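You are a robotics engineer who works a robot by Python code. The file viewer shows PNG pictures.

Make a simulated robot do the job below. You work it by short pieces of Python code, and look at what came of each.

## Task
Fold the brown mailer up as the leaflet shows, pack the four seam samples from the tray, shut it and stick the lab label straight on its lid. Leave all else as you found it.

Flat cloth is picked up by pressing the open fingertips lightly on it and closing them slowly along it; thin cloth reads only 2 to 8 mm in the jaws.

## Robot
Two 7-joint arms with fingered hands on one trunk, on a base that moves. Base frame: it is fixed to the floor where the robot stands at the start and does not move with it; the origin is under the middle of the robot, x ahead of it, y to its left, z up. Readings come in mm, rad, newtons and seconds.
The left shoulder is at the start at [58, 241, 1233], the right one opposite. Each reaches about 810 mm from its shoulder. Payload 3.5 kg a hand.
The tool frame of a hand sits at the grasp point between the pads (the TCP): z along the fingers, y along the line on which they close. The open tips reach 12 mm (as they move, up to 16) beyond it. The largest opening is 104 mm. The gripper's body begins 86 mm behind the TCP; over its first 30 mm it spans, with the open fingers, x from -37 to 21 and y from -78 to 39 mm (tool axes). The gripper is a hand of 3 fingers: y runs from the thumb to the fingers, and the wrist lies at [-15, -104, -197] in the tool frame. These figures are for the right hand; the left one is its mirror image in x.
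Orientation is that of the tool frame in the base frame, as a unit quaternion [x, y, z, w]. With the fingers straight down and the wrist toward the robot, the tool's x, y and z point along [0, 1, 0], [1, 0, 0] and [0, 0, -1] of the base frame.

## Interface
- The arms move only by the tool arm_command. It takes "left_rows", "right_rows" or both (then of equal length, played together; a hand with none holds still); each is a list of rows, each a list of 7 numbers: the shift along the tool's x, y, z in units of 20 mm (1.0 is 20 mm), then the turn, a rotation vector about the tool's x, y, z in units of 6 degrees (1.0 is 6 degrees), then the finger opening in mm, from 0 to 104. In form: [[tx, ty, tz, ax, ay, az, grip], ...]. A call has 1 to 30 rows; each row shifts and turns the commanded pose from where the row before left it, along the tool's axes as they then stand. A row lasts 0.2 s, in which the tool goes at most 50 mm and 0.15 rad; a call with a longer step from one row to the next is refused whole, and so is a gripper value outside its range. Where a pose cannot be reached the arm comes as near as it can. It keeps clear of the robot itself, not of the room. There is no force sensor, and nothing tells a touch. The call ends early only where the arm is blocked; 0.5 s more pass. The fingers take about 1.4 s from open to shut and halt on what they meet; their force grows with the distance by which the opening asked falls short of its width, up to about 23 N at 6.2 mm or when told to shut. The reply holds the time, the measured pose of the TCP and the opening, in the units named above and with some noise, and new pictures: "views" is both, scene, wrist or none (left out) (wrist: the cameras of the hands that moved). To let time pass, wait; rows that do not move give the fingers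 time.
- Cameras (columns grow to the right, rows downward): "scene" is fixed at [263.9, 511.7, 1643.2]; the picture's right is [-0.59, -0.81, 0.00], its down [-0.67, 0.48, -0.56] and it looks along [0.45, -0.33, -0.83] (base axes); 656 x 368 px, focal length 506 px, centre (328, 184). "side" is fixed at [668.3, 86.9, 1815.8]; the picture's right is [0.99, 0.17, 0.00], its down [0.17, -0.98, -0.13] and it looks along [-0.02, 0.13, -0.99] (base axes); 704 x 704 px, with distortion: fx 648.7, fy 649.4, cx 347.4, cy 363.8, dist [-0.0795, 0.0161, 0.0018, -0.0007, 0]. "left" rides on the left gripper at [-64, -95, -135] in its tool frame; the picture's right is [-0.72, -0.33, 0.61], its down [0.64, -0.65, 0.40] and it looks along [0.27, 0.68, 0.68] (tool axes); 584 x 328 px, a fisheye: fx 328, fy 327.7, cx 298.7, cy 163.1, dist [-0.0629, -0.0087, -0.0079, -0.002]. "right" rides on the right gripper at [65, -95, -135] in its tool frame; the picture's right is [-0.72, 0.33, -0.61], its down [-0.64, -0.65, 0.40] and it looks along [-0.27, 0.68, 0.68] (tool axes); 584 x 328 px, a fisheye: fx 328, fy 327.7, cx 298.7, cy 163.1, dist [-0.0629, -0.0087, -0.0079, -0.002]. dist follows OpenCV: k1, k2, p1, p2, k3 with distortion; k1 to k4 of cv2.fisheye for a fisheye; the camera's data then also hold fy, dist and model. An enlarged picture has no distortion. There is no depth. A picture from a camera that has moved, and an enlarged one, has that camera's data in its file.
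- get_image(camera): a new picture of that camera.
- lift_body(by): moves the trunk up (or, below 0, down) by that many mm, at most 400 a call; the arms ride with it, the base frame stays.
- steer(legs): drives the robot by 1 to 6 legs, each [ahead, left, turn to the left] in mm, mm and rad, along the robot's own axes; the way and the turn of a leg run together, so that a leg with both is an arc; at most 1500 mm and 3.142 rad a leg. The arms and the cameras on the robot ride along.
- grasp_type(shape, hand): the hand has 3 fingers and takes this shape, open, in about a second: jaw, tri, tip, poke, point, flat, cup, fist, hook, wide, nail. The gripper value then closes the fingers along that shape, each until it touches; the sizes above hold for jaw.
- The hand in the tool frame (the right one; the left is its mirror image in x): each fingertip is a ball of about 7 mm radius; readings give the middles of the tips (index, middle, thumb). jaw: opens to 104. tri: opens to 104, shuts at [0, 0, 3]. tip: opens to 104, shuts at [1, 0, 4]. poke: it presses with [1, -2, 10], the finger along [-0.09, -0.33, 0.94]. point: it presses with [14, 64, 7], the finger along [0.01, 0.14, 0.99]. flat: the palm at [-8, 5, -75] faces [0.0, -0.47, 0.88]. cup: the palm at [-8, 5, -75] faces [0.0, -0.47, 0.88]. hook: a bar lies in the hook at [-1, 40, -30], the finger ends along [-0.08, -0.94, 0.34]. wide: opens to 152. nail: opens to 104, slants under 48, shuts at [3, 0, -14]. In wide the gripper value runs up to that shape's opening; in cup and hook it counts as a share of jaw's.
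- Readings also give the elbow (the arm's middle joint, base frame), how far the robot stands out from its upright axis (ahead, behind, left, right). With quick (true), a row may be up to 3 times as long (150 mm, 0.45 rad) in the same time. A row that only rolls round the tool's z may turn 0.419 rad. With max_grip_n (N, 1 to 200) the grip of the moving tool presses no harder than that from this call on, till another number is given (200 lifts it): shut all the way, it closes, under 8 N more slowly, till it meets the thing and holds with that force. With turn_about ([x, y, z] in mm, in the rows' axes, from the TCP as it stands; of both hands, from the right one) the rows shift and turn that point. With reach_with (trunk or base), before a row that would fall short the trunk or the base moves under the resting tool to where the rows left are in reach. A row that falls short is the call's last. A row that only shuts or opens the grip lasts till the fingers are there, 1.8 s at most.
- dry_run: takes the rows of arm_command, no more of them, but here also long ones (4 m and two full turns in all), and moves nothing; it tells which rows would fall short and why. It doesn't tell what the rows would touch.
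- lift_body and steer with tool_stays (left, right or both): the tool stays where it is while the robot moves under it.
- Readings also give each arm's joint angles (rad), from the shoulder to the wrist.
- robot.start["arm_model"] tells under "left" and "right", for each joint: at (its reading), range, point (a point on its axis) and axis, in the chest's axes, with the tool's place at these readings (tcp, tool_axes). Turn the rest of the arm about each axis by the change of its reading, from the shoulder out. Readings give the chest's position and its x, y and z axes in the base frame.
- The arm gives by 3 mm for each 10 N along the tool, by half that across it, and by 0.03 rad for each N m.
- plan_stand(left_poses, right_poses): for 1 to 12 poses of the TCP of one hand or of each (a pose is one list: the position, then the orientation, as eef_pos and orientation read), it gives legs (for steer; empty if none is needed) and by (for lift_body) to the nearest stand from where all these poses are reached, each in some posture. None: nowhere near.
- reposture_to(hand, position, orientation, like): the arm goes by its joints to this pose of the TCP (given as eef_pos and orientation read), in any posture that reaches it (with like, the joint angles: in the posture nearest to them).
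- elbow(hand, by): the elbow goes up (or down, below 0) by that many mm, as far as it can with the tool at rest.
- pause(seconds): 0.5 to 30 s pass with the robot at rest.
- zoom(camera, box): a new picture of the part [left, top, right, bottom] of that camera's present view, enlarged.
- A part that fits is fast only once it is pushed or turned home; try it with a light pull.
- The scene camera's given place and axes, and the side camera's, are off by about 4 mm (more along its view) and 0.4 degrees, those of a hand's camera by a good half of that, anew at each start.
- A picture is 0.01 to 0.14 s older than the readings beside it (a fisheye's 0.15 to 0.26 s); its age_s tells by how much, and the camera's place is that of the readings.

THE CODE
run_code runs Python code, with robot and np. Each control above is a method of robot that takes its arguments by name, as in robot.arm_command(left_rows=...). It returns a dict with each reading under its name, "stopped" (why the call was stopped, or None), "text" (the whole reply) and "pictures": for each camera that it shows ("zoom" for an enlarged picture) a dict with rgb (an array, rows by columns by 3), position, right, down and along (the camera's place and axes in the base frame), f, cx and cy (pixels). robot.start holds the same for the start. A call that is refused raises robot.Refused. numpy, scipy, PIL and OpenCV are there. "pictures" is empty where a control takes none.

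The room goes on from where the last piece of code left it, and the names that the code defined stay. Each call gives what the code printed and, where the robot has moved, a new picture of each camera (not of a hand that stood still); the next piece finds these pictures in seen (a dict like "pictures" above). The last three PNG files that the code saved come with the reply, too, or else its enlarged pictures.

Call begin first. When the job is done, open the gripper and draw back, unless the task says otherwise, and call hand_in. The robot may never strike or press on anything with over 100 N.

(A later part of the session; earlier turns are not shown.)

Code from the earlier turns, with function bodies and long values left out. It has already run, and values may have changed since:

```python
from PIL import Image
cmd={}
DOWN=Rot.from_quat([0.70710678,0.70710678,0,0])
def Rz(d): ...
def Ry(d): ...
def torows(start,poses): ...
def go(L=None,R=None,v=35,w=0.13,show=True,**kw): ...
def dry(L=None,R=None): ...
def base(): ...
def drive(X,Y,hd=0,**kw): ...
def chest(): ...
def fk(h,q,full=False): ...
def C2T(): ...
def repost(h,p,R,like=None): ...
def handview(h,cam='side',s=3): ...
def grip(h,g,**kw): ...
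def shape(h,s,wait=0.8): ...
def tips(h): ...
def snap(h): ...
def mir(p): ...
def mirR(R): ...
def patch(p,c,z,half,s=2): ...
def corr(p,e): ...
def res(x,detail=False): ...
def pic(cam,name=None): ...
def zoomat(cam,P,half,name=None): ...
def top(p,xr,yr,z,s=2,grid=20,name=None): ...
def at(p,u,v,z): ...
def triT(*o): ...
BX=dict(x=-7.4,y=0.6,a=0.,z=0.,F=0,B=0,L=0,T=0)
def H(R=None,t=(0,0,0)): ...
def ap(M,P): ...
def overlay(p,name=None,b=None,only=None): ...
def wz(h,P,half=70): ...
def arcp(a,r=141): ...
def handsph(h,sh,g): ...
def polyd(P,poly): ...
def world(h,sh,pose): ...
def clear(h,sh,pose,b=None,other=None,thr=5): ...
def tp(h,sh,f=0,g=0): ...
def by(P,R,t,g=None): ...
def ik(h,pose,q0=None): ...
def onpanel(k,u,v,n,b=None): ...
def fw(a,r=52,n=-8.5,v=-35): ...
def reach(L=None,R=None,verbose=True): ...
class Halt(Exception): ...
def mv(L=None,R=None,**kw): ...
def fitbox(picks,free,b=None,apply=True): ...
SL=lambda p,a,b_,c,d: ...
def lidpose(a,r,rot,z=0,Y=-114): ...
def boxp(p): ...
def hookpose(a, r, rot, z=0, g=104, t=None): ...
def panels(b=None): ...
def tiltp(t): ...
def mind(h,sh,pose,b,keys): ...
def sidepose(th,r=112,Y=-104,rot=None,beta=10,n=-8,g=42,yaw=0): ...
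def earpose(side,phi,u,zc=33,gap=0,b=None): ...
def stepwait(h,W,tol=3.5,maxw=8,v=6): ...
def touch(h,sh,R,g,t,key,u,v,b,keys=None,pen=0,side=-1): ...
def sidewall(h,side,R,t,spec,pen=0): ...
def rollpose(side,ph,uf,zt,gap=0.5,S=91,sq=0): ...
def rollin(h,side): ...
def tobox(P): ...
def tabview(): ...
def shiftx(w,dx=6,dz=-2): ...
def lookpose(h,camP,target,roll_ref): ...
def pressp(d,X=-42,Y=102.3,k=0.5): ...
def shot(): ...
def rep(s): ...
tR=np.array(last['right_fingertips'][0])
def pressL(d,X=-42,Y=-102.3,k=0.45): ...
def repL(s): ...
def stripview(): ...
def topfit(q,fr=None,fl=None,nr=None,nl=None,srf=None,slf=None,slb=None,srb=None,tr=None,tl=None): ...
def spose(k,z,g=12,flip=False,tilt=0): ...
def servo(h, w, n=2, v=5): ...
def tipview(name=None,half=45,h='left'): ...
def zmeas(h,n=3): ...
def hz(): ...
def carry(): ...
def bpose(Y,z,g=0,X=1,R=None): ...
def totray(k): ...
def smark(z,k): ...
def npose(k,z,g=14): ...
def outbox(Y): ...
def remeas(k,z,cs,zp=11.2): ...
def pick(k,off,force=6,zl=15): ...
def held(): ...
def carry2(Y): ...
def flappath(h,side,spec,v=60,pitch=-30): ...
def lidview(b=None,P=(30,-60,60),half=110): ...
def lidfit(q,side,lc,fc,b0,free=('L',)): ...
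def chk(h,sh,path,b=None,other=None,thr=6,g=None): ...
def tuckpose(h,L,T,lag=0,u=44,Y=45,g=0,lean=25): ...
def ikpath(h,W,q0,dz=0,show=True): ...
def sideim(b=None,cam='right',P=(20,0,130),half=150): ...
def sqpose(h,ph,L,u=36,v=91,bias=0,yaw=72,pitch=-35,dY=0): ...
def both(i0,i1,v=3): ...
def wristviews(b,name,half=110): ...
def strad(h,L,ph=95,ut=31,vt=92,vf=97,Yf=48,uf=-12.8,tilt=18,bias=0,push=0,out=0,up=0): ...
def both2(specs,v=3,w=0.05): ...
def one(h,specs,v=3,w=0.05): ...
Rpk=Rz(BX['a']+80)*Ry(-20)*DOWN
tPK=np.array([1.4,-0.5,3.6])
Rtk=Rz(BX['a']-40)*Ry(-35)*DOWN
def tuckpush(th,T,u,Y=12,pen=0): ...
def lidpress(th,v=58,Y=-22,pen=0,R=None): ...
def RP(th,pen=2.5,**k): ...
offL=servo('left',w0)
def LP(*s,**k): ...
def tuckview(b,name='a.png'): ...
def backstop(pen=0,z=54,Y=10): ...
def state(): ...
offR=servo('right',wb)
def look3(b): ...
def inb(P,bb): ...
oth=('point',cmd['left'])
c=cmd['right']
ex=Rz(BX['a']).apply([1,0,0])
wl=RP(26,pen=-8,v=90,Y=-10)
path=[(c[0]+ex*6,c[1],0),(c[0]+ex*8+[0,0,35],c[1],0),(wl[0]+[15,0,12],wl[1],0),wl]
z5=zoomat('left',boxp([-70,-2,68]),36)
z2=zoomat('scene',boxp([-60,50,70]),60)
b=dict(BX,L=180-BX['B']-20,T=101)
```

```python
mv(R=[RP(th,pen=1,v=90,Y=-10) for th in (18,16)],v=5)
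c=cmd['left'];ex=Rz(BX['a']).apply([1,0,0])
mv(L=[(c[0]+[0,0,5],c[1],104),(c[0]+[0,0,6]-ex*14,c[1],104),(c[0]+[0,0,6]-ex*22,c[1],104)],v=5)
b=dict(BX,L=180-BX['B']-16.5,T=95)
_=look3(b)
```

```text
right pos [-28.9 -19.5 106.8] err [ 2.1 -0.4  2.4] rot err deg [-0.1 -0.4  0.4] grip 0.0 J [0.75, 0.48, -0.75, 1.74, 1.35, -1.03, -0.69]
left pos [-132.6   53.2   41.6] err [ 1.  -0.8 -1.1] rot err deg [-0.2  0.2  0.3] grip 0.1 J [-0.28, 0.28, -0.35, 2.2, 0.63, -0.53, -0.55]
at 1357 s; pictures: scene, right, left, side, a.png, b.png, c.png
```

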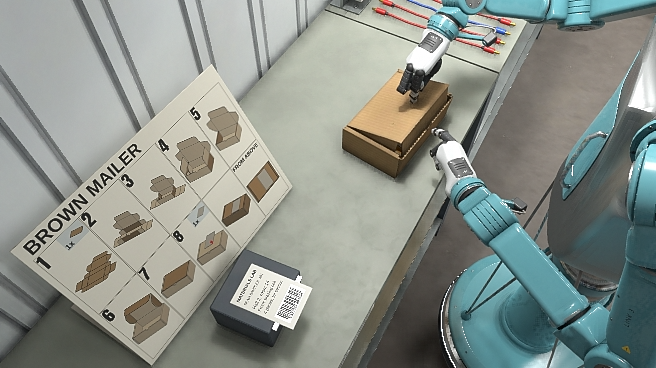

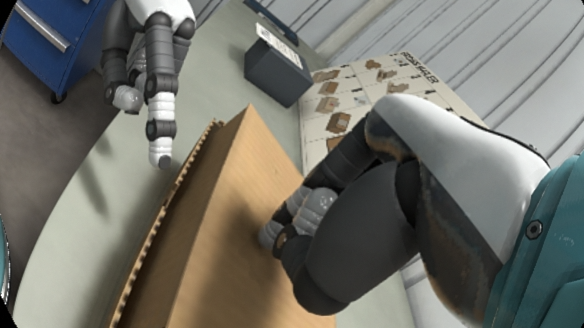

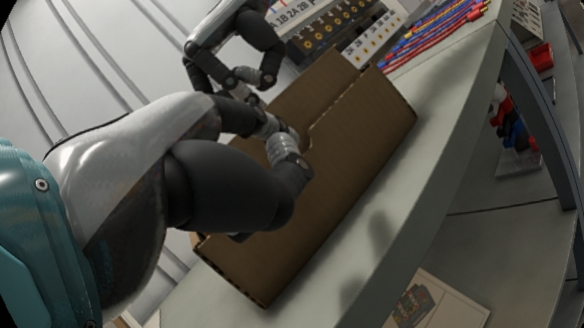

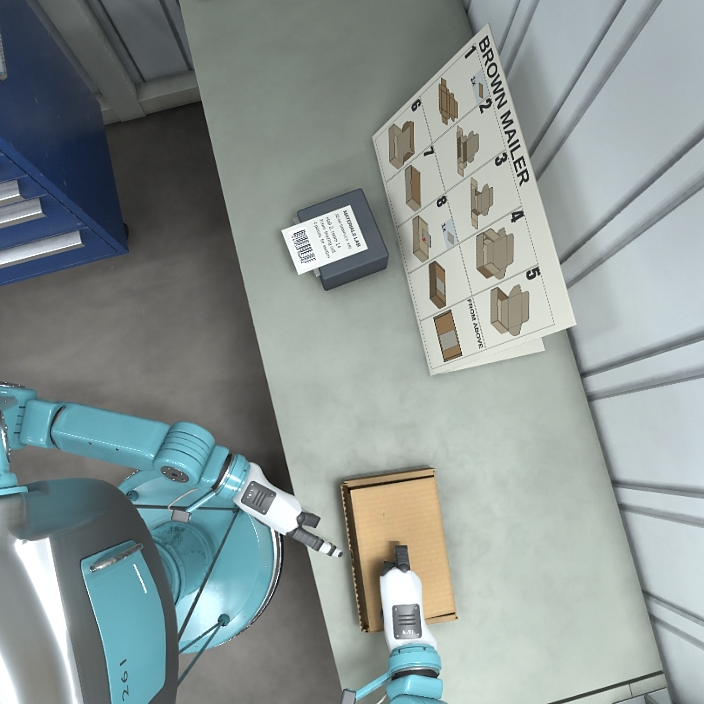

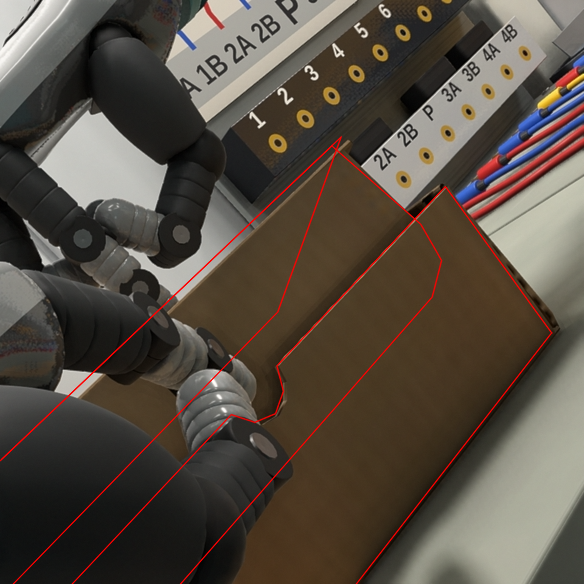

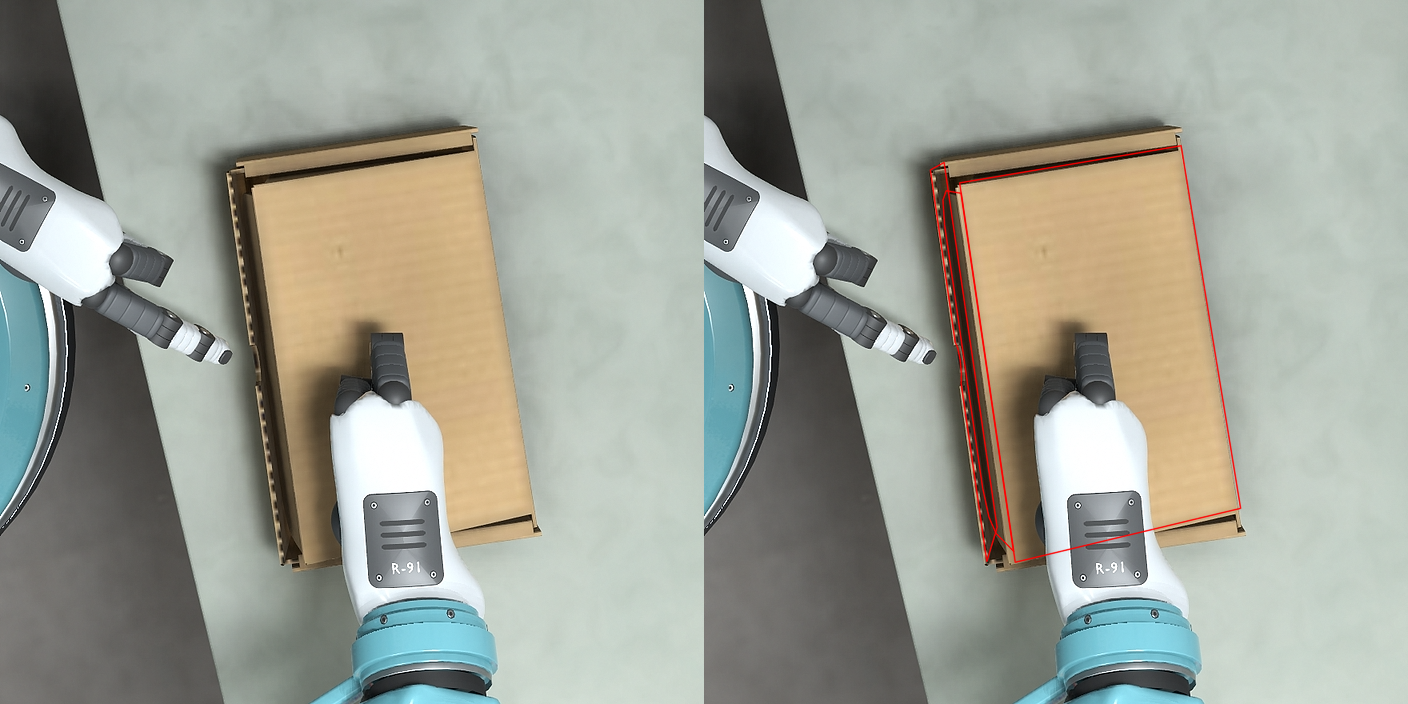

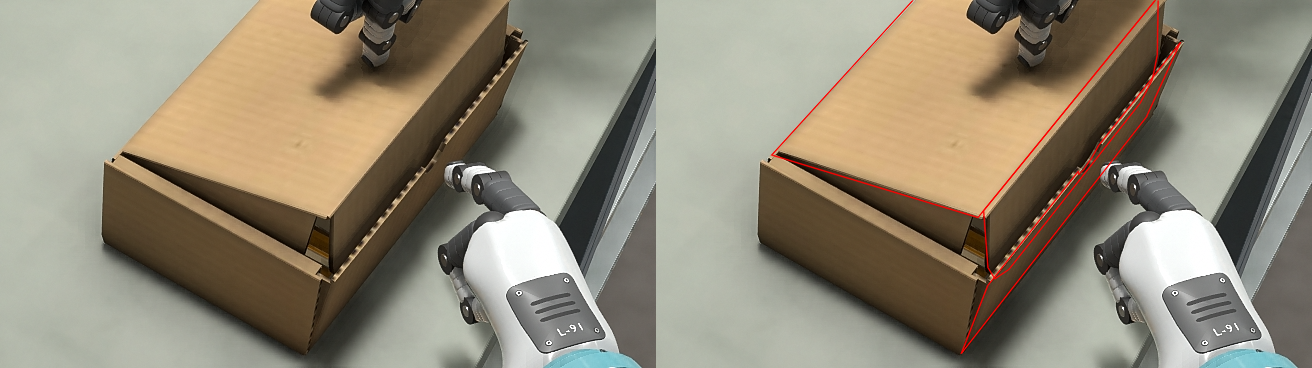

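```python
mv(R=[RP(th,pen=0.5,v=90,Y=-10) for th in (13,10)],v=6)
mv(R=[RP(th,pen=0.5,v=90,Y=-10) for th in (7.5,5)],v=5)
b=dict(BX,L=180-BX['B']-5,T=91)
_=look3(b)
```

```text
right pos [-32.  -19.8  96.4] err [ 1.6 -0.9  0.6] rot err deg [-0.2 -0.3  0.4] grip 0.0 J [0.73, 0.48, -0.75, 1.73, 1.35, -1.02, -0.7]
right pos [-36.4 -19.   88.2] err [-1.2 -0.3  0.2] rot err deg [-0.1 -0.2  0.4] grip 0.0 J [0.72, 0.48, -0.76, 1.72, 1.34, -1.01, -0.72]
at 1359 s; pictures: scene, right, side, a.png, b.png, c.png
```

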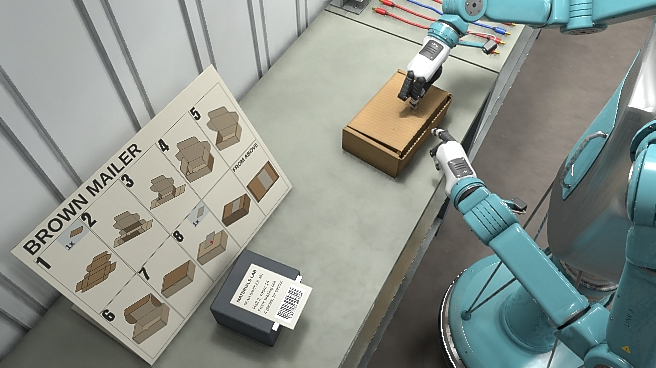

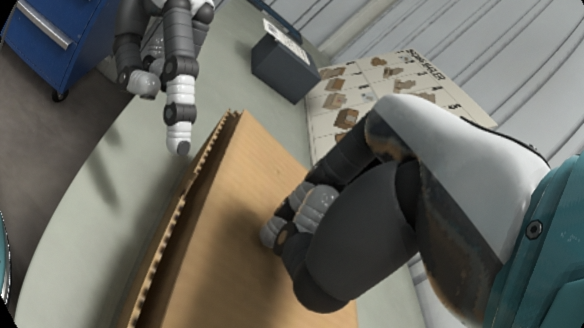

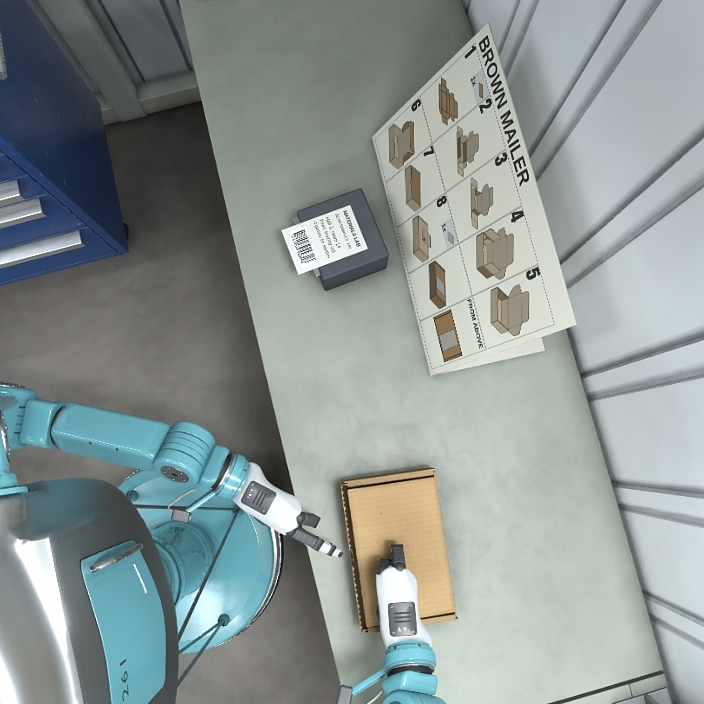

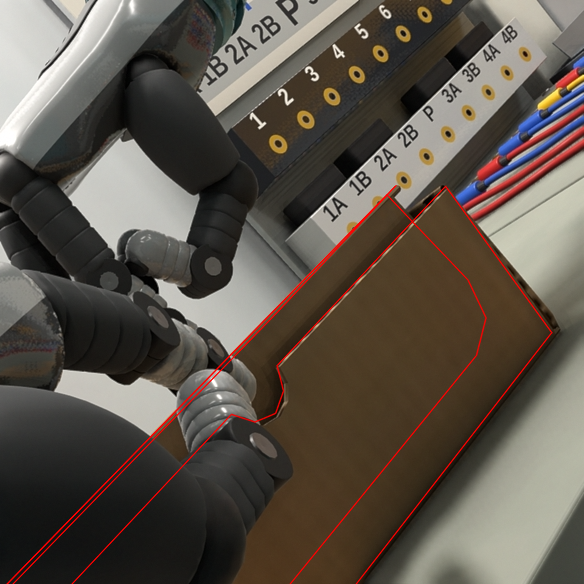

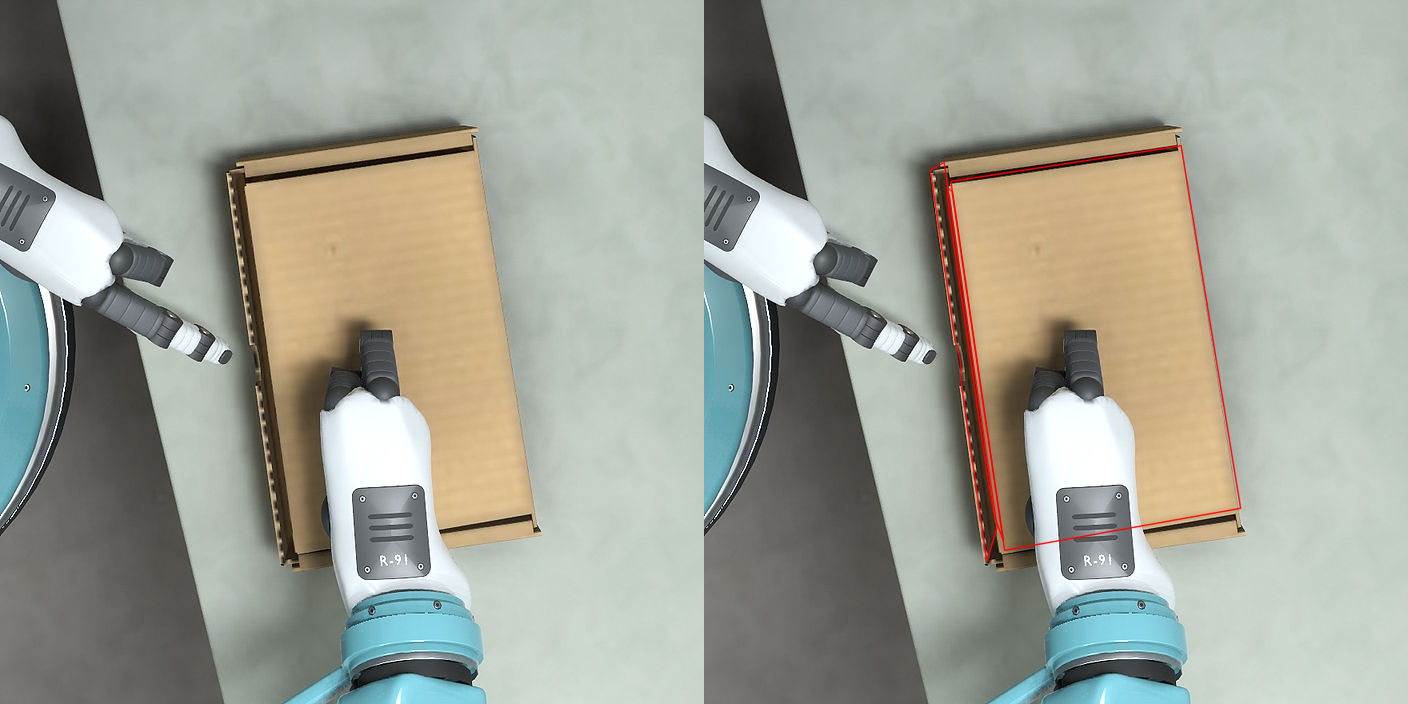

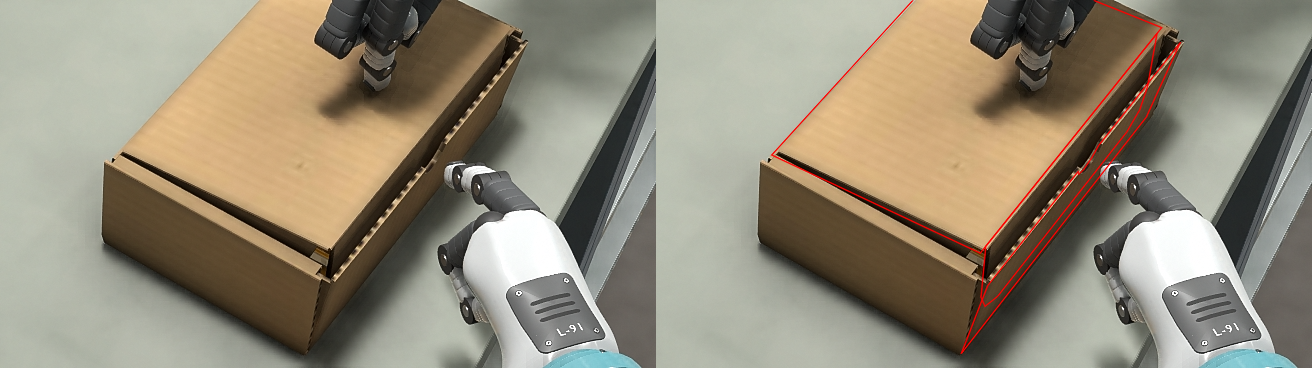

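```python
mv(R=[RP(th,pen=0.5,v=90,Y=-10) for th in (2.5,0)],v=4)
print(zmeas('right',4))
mv(R=[RP(th,pen=0.5,v=90,Y=-10) for th in (-1.5,)],v=4)
print(zmeas('right',4))
b=dict(BX,L=180-BX['B']+1,T=89)
_=look3(b)
```

```text
right pos [-34.7 -19.2  81. ] err [ 1.4 -0.6  0.9] rot err deg [-0.1 -0.2  0.4] grip 0.0 J [0.7, 0.47, -0.76, 1.71, 1.34, -1.0, -0.74]
[-34.8 -19.3  80.8]
right pos [-35.8 -20.3  78.1] err [ 0.5 -1.7  0.3] rot err deg [-0.2 -0.1  0.4] grip 0.0 J [0.7, 0.47, -0.76, 1.71, 1.34, -1.0, -0.74]
[-35.8 -20.4  78.1]
at 1364 s; pictures: scene, right, side, a.png, b.png, c.png
```

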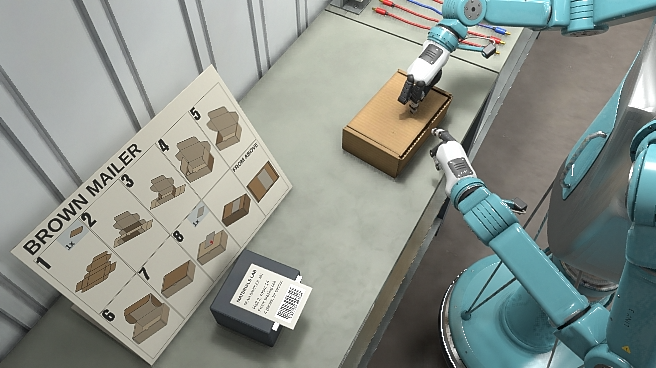

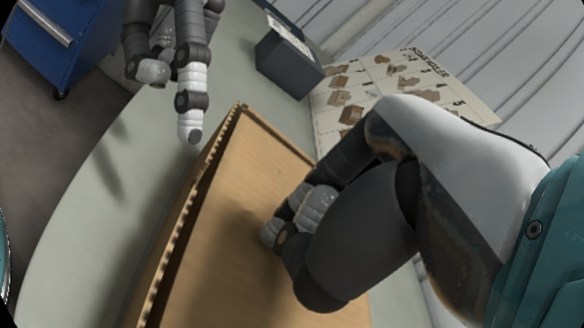

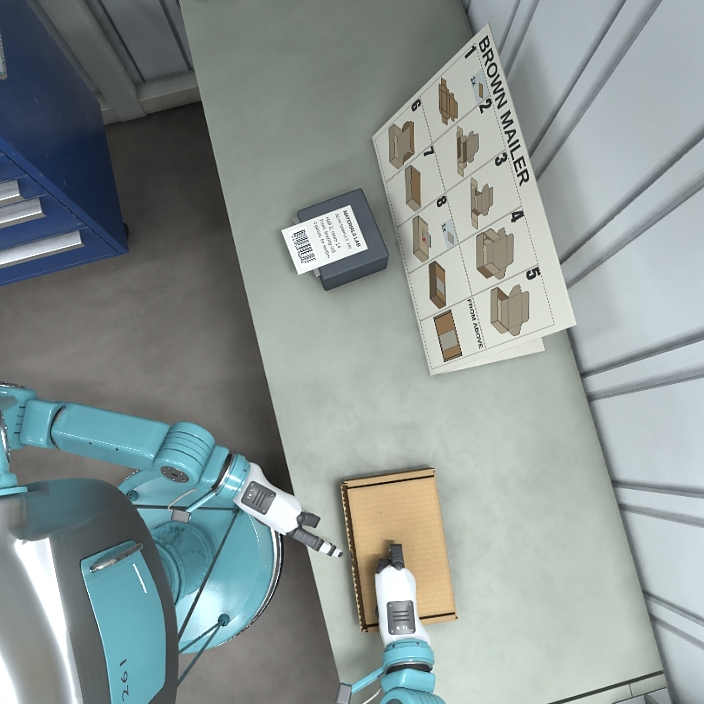

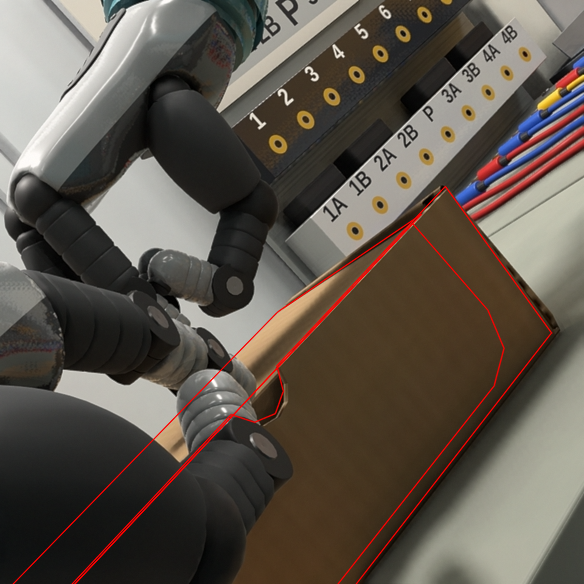

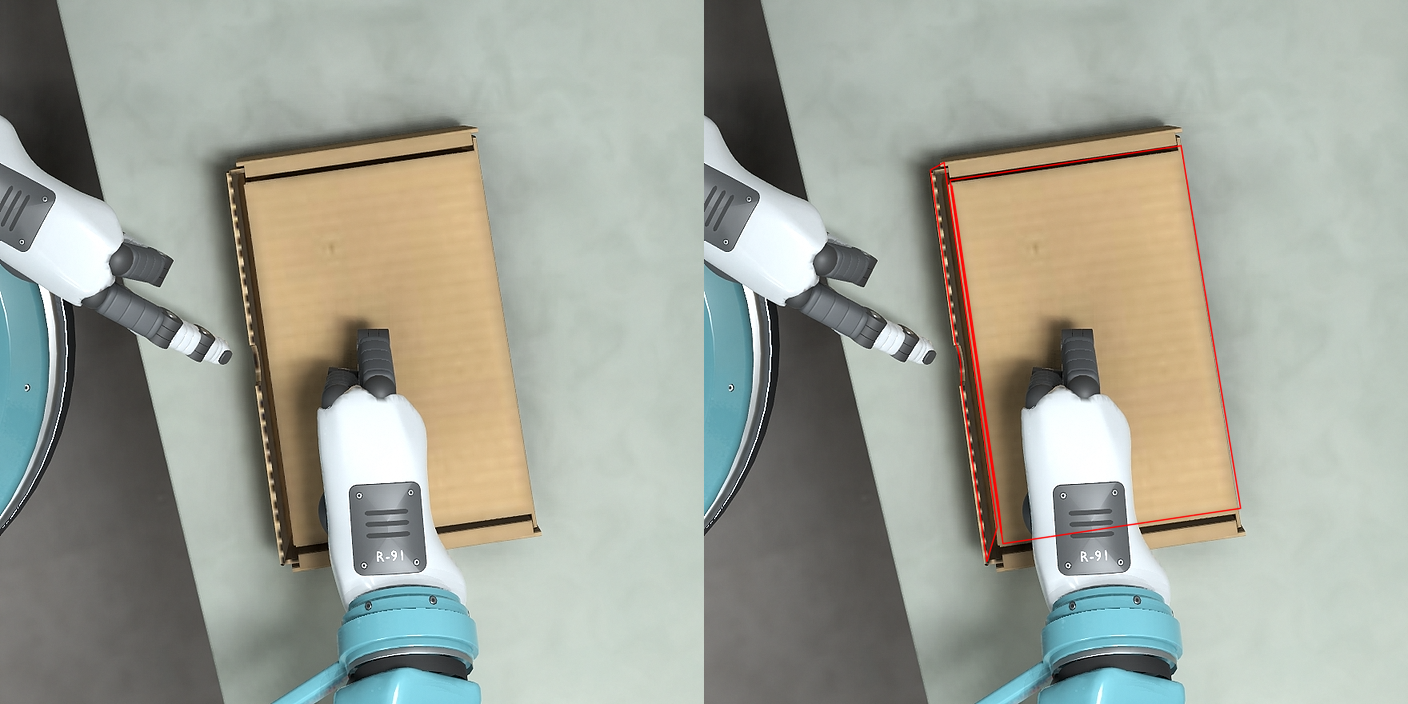

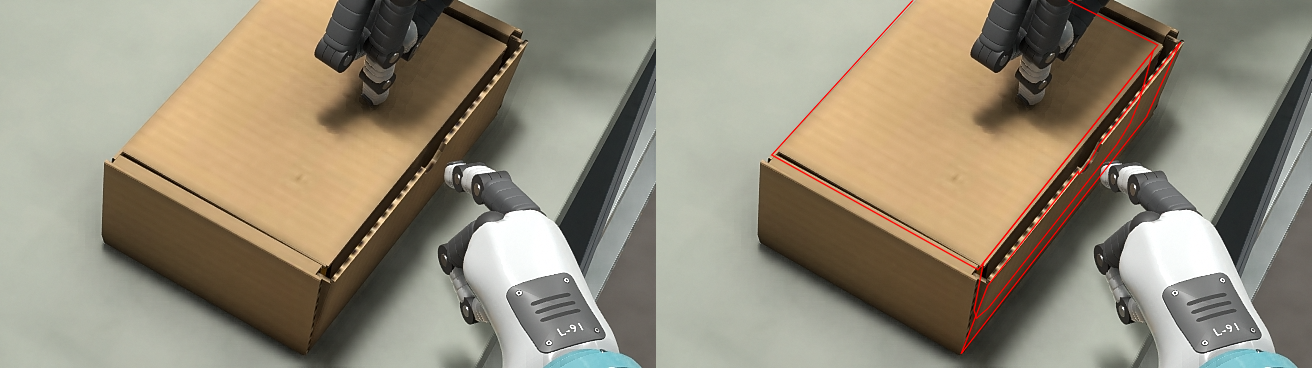

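```python
BX.update(L=180-BX['B']+1,T=89)
def FP(F,u=57,v=-22,pen=0):
    b=dict(BX,F=F);w=touch('left','point',Rtk,104,tR*[-1,1,1],'F',u,v,b,['F'],pen)[0];return (w[0]+offL,w[1],104)
p=[FP(84,pen=-6),FP(84,pen=0)]
print(chk('left','point',p[:1],BX,other=('poke',cmd['right']),thr=5))
print(clear('left','point',FP(91),dict(BX,F=91),other=('poke',cmd['right']),thr=10),reach(p+[FP(91)],None))
mv(L=p[:1],v=15)
mv(L=[p[1],FP(87),FP(90)],v=3)
print(tobox(tips('left')[0]))
_=look3(dict(BX,F=89))
```

```text
0
F-I3 -0.2; L-I3 2.0; T-I3 1.5 True
left pos [-126.2   62.2   23.7] err [ 0.7 -0.4 -1.4] rot err deg [-0.2  0.1  0.3] grip 0.1 J [-0.25, 0.33, -0.36, 2.13, 0.7, -0.46, -0.57]
left pos [-114.3   60.1   26.1] err [ 0.2 -1.2 -0.8] rot err deg [-0.   0.2  0.2] grip 96.1 J [-0.21, 0.32, -0.36, 2.1, 0.7, -0.48, -0.56]
[-74.3  19.   60.9]
at 1367 s; pictures: scene, left, side, a.png, b.png, c.png
```

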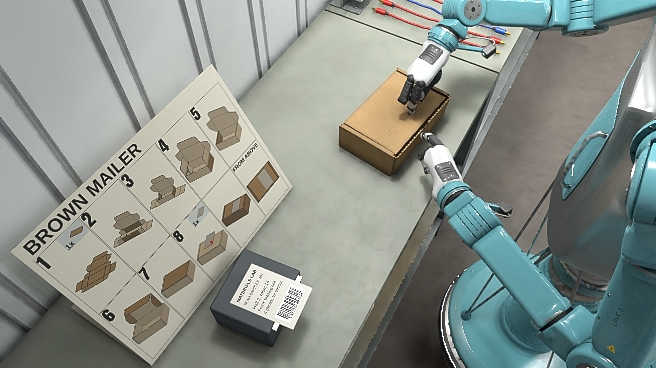

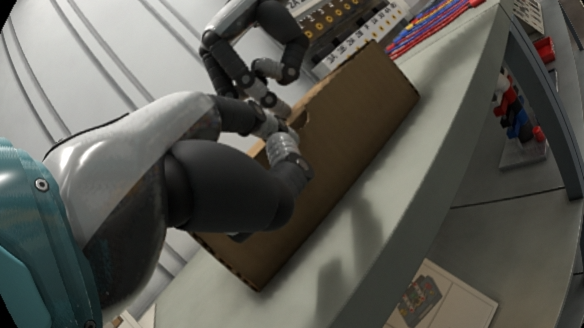

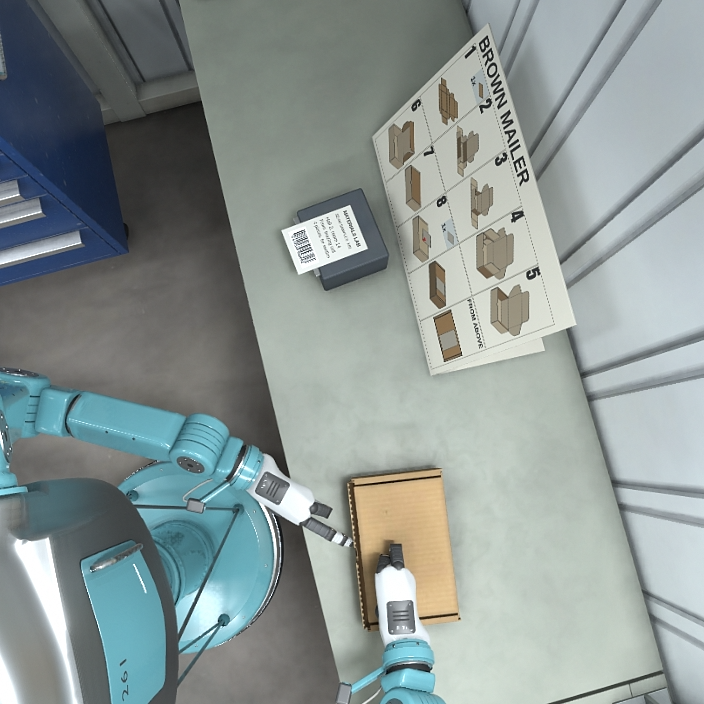

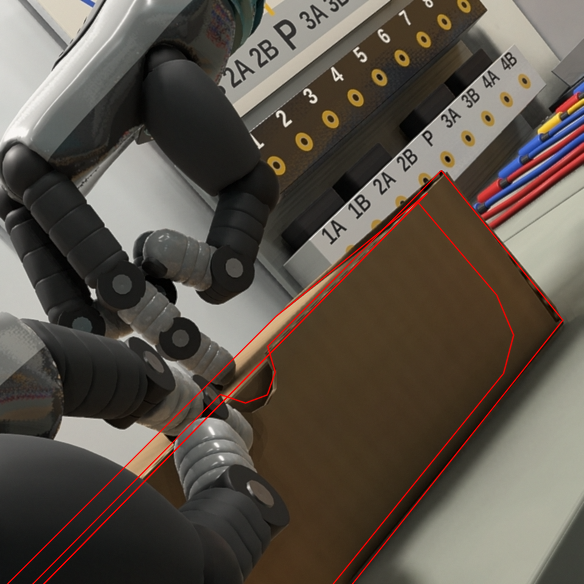

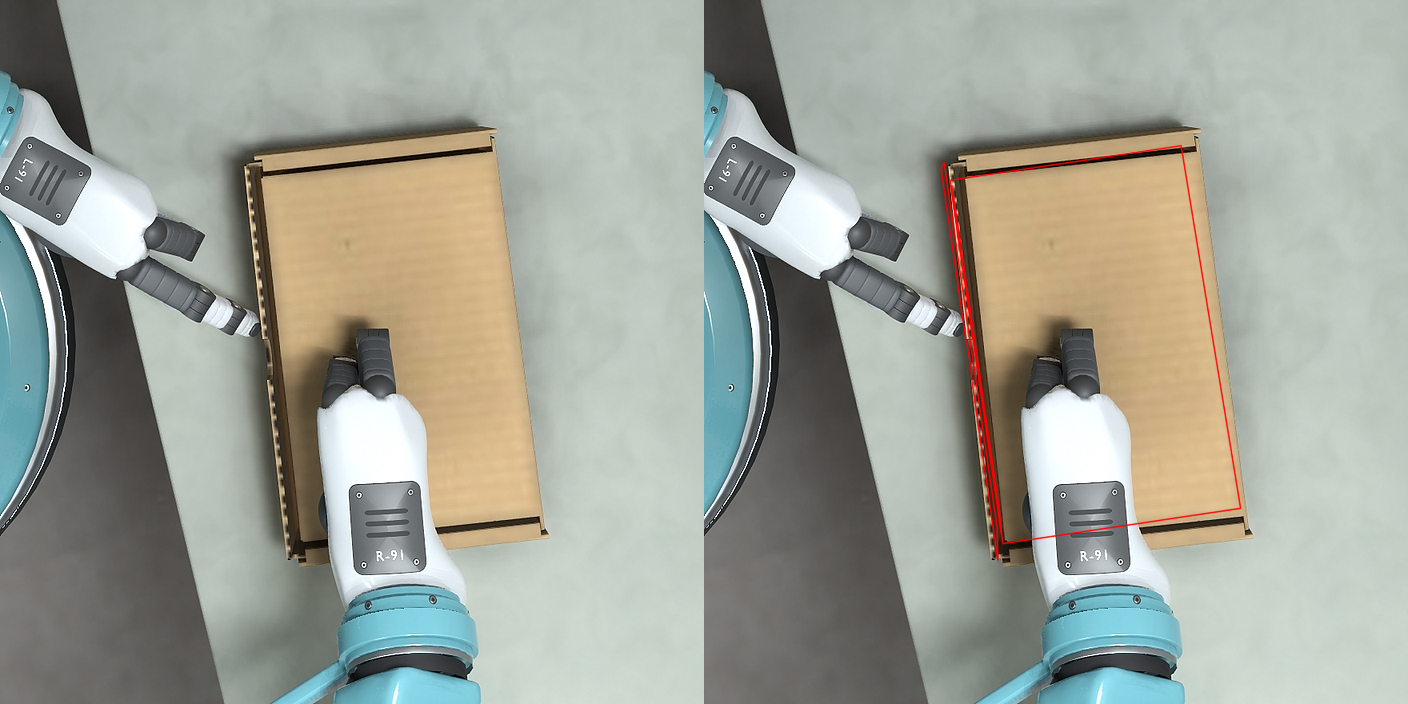

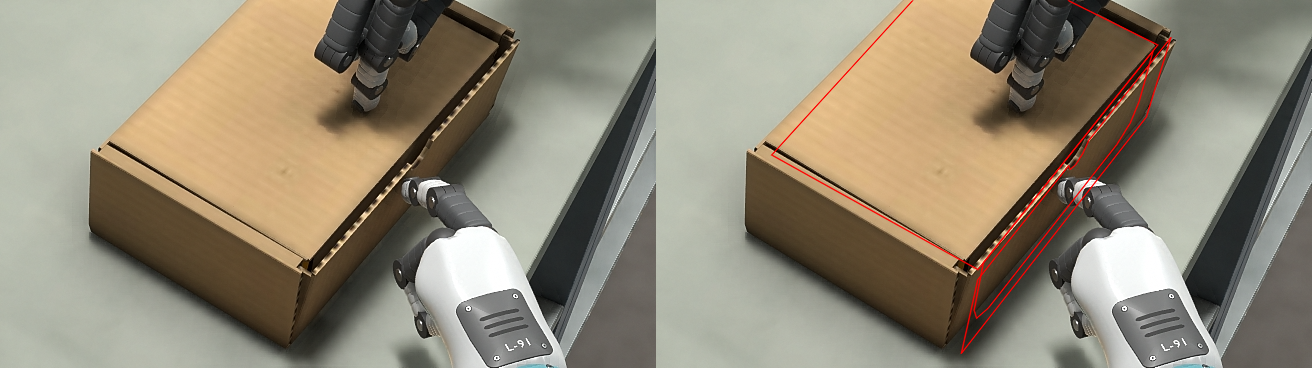

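```python
c=cmd['left'];mv(L=[(c[0]-ex*15,c[1],104)],v=6)
c=cmd['right'];mv(R=[(c[0]+[0,0,6],c[1],0)],v=2)
mv(R=[(c[0]+[0,0,14],c[1],0)],v=3)
robot.pause(seconds=2)
q=zoomat('side',boxp((0,0,70)),110);z=zoomat('scene',boxp([-10,20,50]),110);zl=zoomat('left',boxp([-62,-30,60]),105)
Image.fromarray(q['rgb']).save('a.png');Image.fromarray(z['rgb']).save('b.png');Image.fromarray(zl['rgb']).save('c.png')
```

```text
left pos [-129.3   63.3   26.1] err [ 0.1  0.4 -0.8] rot err deg [-0.1  0.3  0.3] grip 96.1 J [-0.26, 0.33, -0.36, 2.14, 0.69, -0.46, -0.56]
right pos [-37.3 -19.9  82.4] err [-1.1 -1.2 -1.4] rot err deg [-0.2 -0.1  0.4] grip 0.0 J [0.71, 0.48, -0.76, 1.72, 1.34, -1.0, -0.73]
right pos [-35.1 -18.6  91.1] err [ 1.1 -0.  -0.7] rot err deg [-0.2 -0.1  0.4] grip 0.0 J [0.72, 0.48, -0.75, 1.73, 1.34, -1.02, -0.71]
at 1372 s; pictures: scene, right, left, side, a.png, b.png, c.png
```

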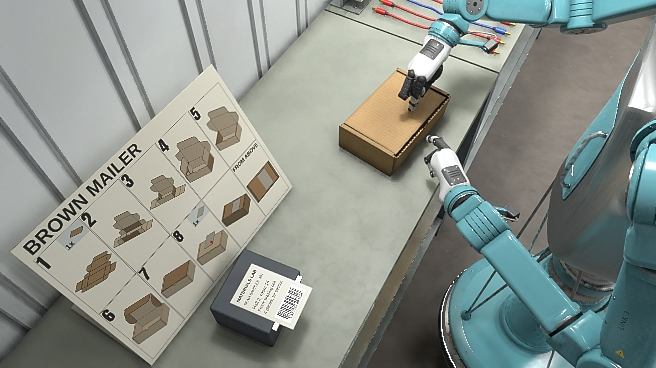

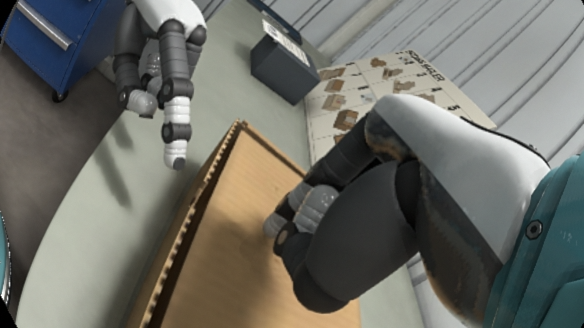

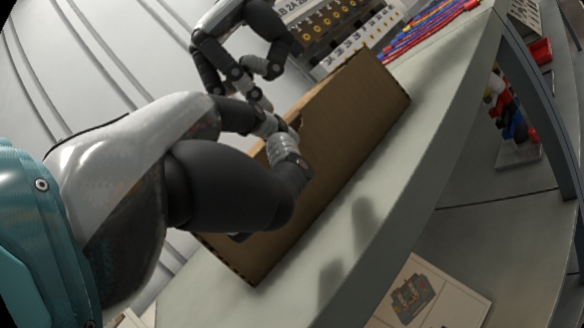

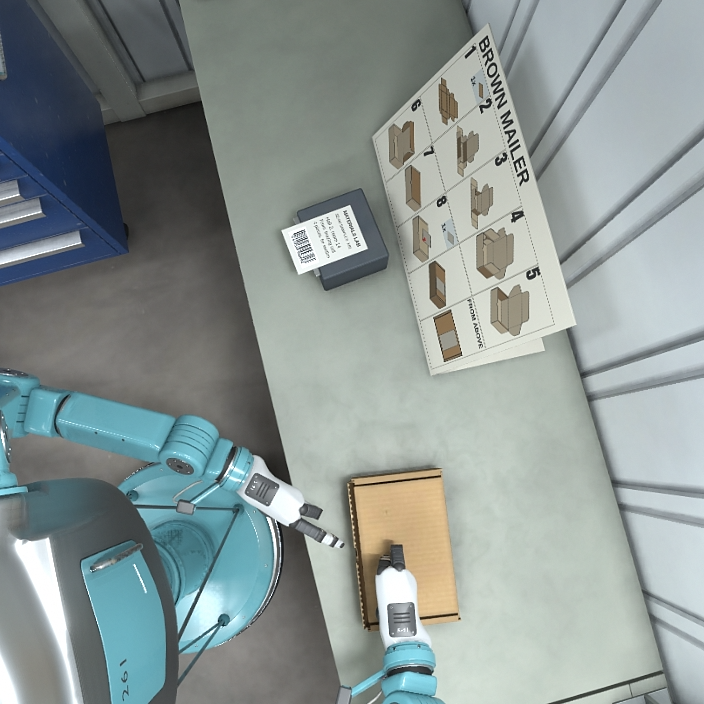

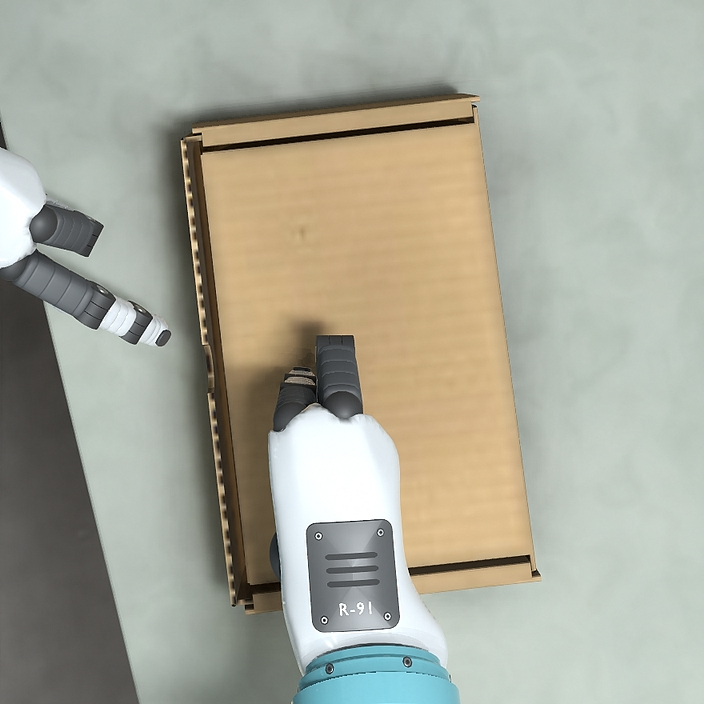

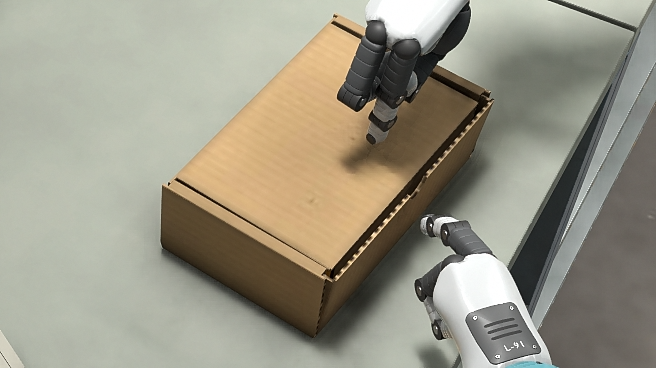

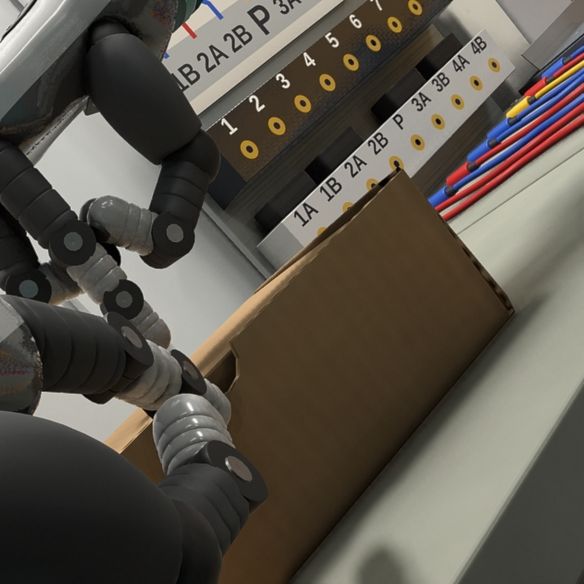

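```python
picks=[(q,'L',(130.5,98.2,-.7),(202,153)),(q,'L',(130.5,-98.2,-.7),(249,584)),(q,'L',(0,98.2,-.7),(477,123)),(q,'L',(0,-98.2,-.7),(533,553)),
(q,'F',(68,105.5,0),(233,605)),(q,'F',(68,-105.5,0),(183,138)),(q,'F',(68,11,0),(211,394)),(q,'F',(68,-11,0),(205,345)),
(q,'Sl',(68.5,68.2,-.7),(192,129)),(q,'Sl',(68.5,-68.2,-.7),(479,97)),(q,'Sr',(68.5,-68.2,-.7),(246,613)),(q,'Sr',(68.5,68.2,-.7),(541,580)),
(z,'F',(68,-105.5,0),(334,279)),(z,'F',(68,105.5,0),(492,100)),(z,'Sl',(68.5,-68.2,-.7),(162,186)),(z,'Sl',(68.5,68.2,-.7),(324,278)),(z,'Sl',(0,68.2,-.7),(314,337)),
(zl,'F',(68,105.5,0),(398,168)),(zl,'F',(0,105.5,-.7),(511,312))]
o=fitbox(picks,['x','y','a','F','B'])
BX['L']=180-BX['B']+0.7
for Rr in [Rz(BX['a'])*Ry(8)*Rz(95)*Ry(-12)*DOWN,Rz(BX['a'])*Rz(80)*Ry(-12)*DOWN,Rz(BX['a'])*Ry(4)*Rz(88)*Ry(-12)*DOWN,Rz(BX['a'])*Ry(8)*Rz(95)*Ry(-20)*DOWN]:
    w,n=touch('right','poke',Rr,0,tPK,'B',54,20,BX,['B'],0)
    print(tobox(w[0]).round(1),round(n,1),clear('right','poke',w,BX,thr=8),'reach',reach(None,[(cmd['right'][0]+[100,0,10],Rr,0),(w[0]+[8,0,0],Rr,0)]))
```

```text
{'x': -6.4, 'y': -13.3, 'a': -7.9, 'F': 84.8, 'B': 90.9} res [-0. -0.  1.  0. -0. -1. -0.  1.  1. -0.  0.  1.  0. -1.  1. -1.  0.  1.  0.  1. -1. -1.  0. -2. -1.  2. -0. -1. -1. -1.  0.  3. -0.  2.  2. -3. -1.
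 -1.]
[76.2 19.9 58.3] -8.4 B-I3 0.0; L-I2 0.7 reach True
[75.8 19.5 58.6] -8.7 B-I3 0.0; L-I2 0.0 reach True
[76.  19.7 58.4] -8.5 B-I3 0.0; L-I2 0.2 reach True
[76.2 19.4 58.2] -8.4 B-I3 0.0; L-I3 0.8 reach True
at 1372 s; pictures: scene, side
```

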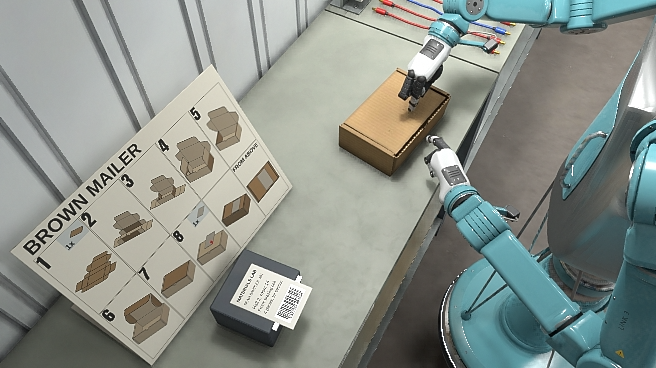

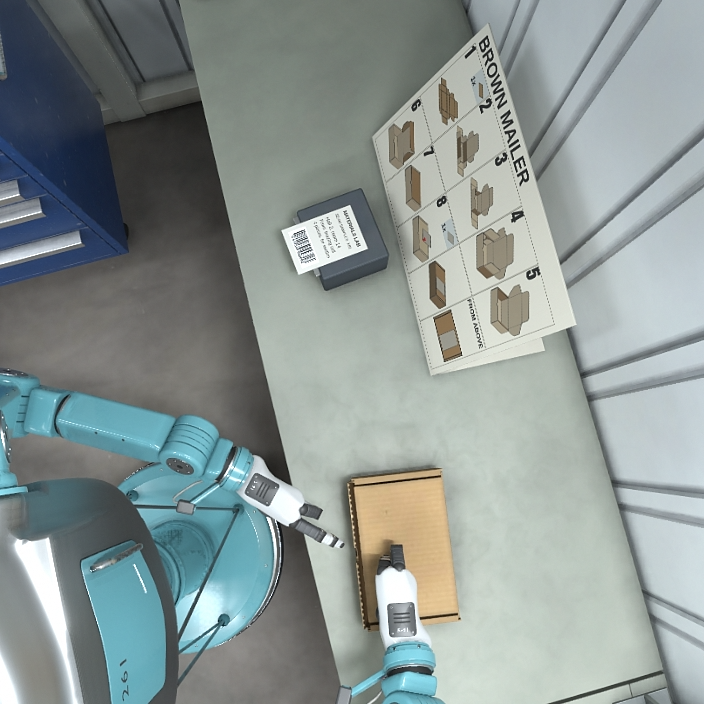

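```python
Rr=Rz(BX['a'])*Ry(4)*Rz(88)*Ry(-12)*DOWN
ex=Rz(BX['a']).apply([1,0,0])
w,n=touch('right','poke',Rr,0,tPK,'B',54,20,BX,['B'],0)
w=(w[0]+offR,w[1],0)
path=[(cmd['right'][0]+[20,0,10],cmd['right'][1],0),(w[0]+ex*10+[0,0,40],Rr,0),(w[0]+ex*8,Rr,0)]
print(chk('right','poke',path,BX,thr=4))
mv(R=path,v=25)
mv(R=[(w[0]-ex*1,w[1],0)],v=4)
mv(L=[FP(84.8,v=-20,pen=-3)],v=8)
mv(L=[FP(84.8,v=-20),FP(88,v=-20),FP(91,v=-20)],v=3)
def boxlook():
    q=zoomat('side',boxp((0,0,70)),100);z=zoomat('scene',boxp([-10,20,50]),110)
    Image.fromarray(q['rgb']).save('a.png');Image.fromarray(np.vstack([z['rgb'],overlay(z,only=['F','Sl','L'])])).save('b.png');return q,z
q,z=boxlook()
print(tobox(tips('left')[0]),tobox(tips('right')[0]))
```

```text
0
right pos [78.1 -3.7 59.6] err [-1.4  1.1 -0.2] rot err deg [ 0.1 -0.   0.3] grip 0.0 J [1.09, 0.11, -0.78, 0.83, 1.45, -1.16, -1.09]
right pos [71.8 -4.1 60.1] err [ 1.3 -0.6  0.3] rot err deg [ 0.  -0.2  0.3] grip 0.0 J [1.06, 0.14, -0.79, 0.91, 1.43, -1.16, -1.05]
left pos [-115.3   60.3   23. ] err [ 0.3 -0.2 -2.6] rot err deg [-0.2  0.2  0.3] grip 96.1 J [-0.22, 0.3, -0.36, 2.1, 0.71, -0.48, -0.59]
left pos [-107.4   59.2   24.6] err [-1.4  0.1 -2.5] rot err deg [-0.3  0.1 -0.2] grip 96.1 J [-0.18, 0.31, -0.36, 2.08, 0.72, -0.48, -0.58]
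[-75.7  18.4  59. ] [73.8 22.1 56.7]
at 1378 s; pictures: scene, right, left, side, a.png, b.png
```

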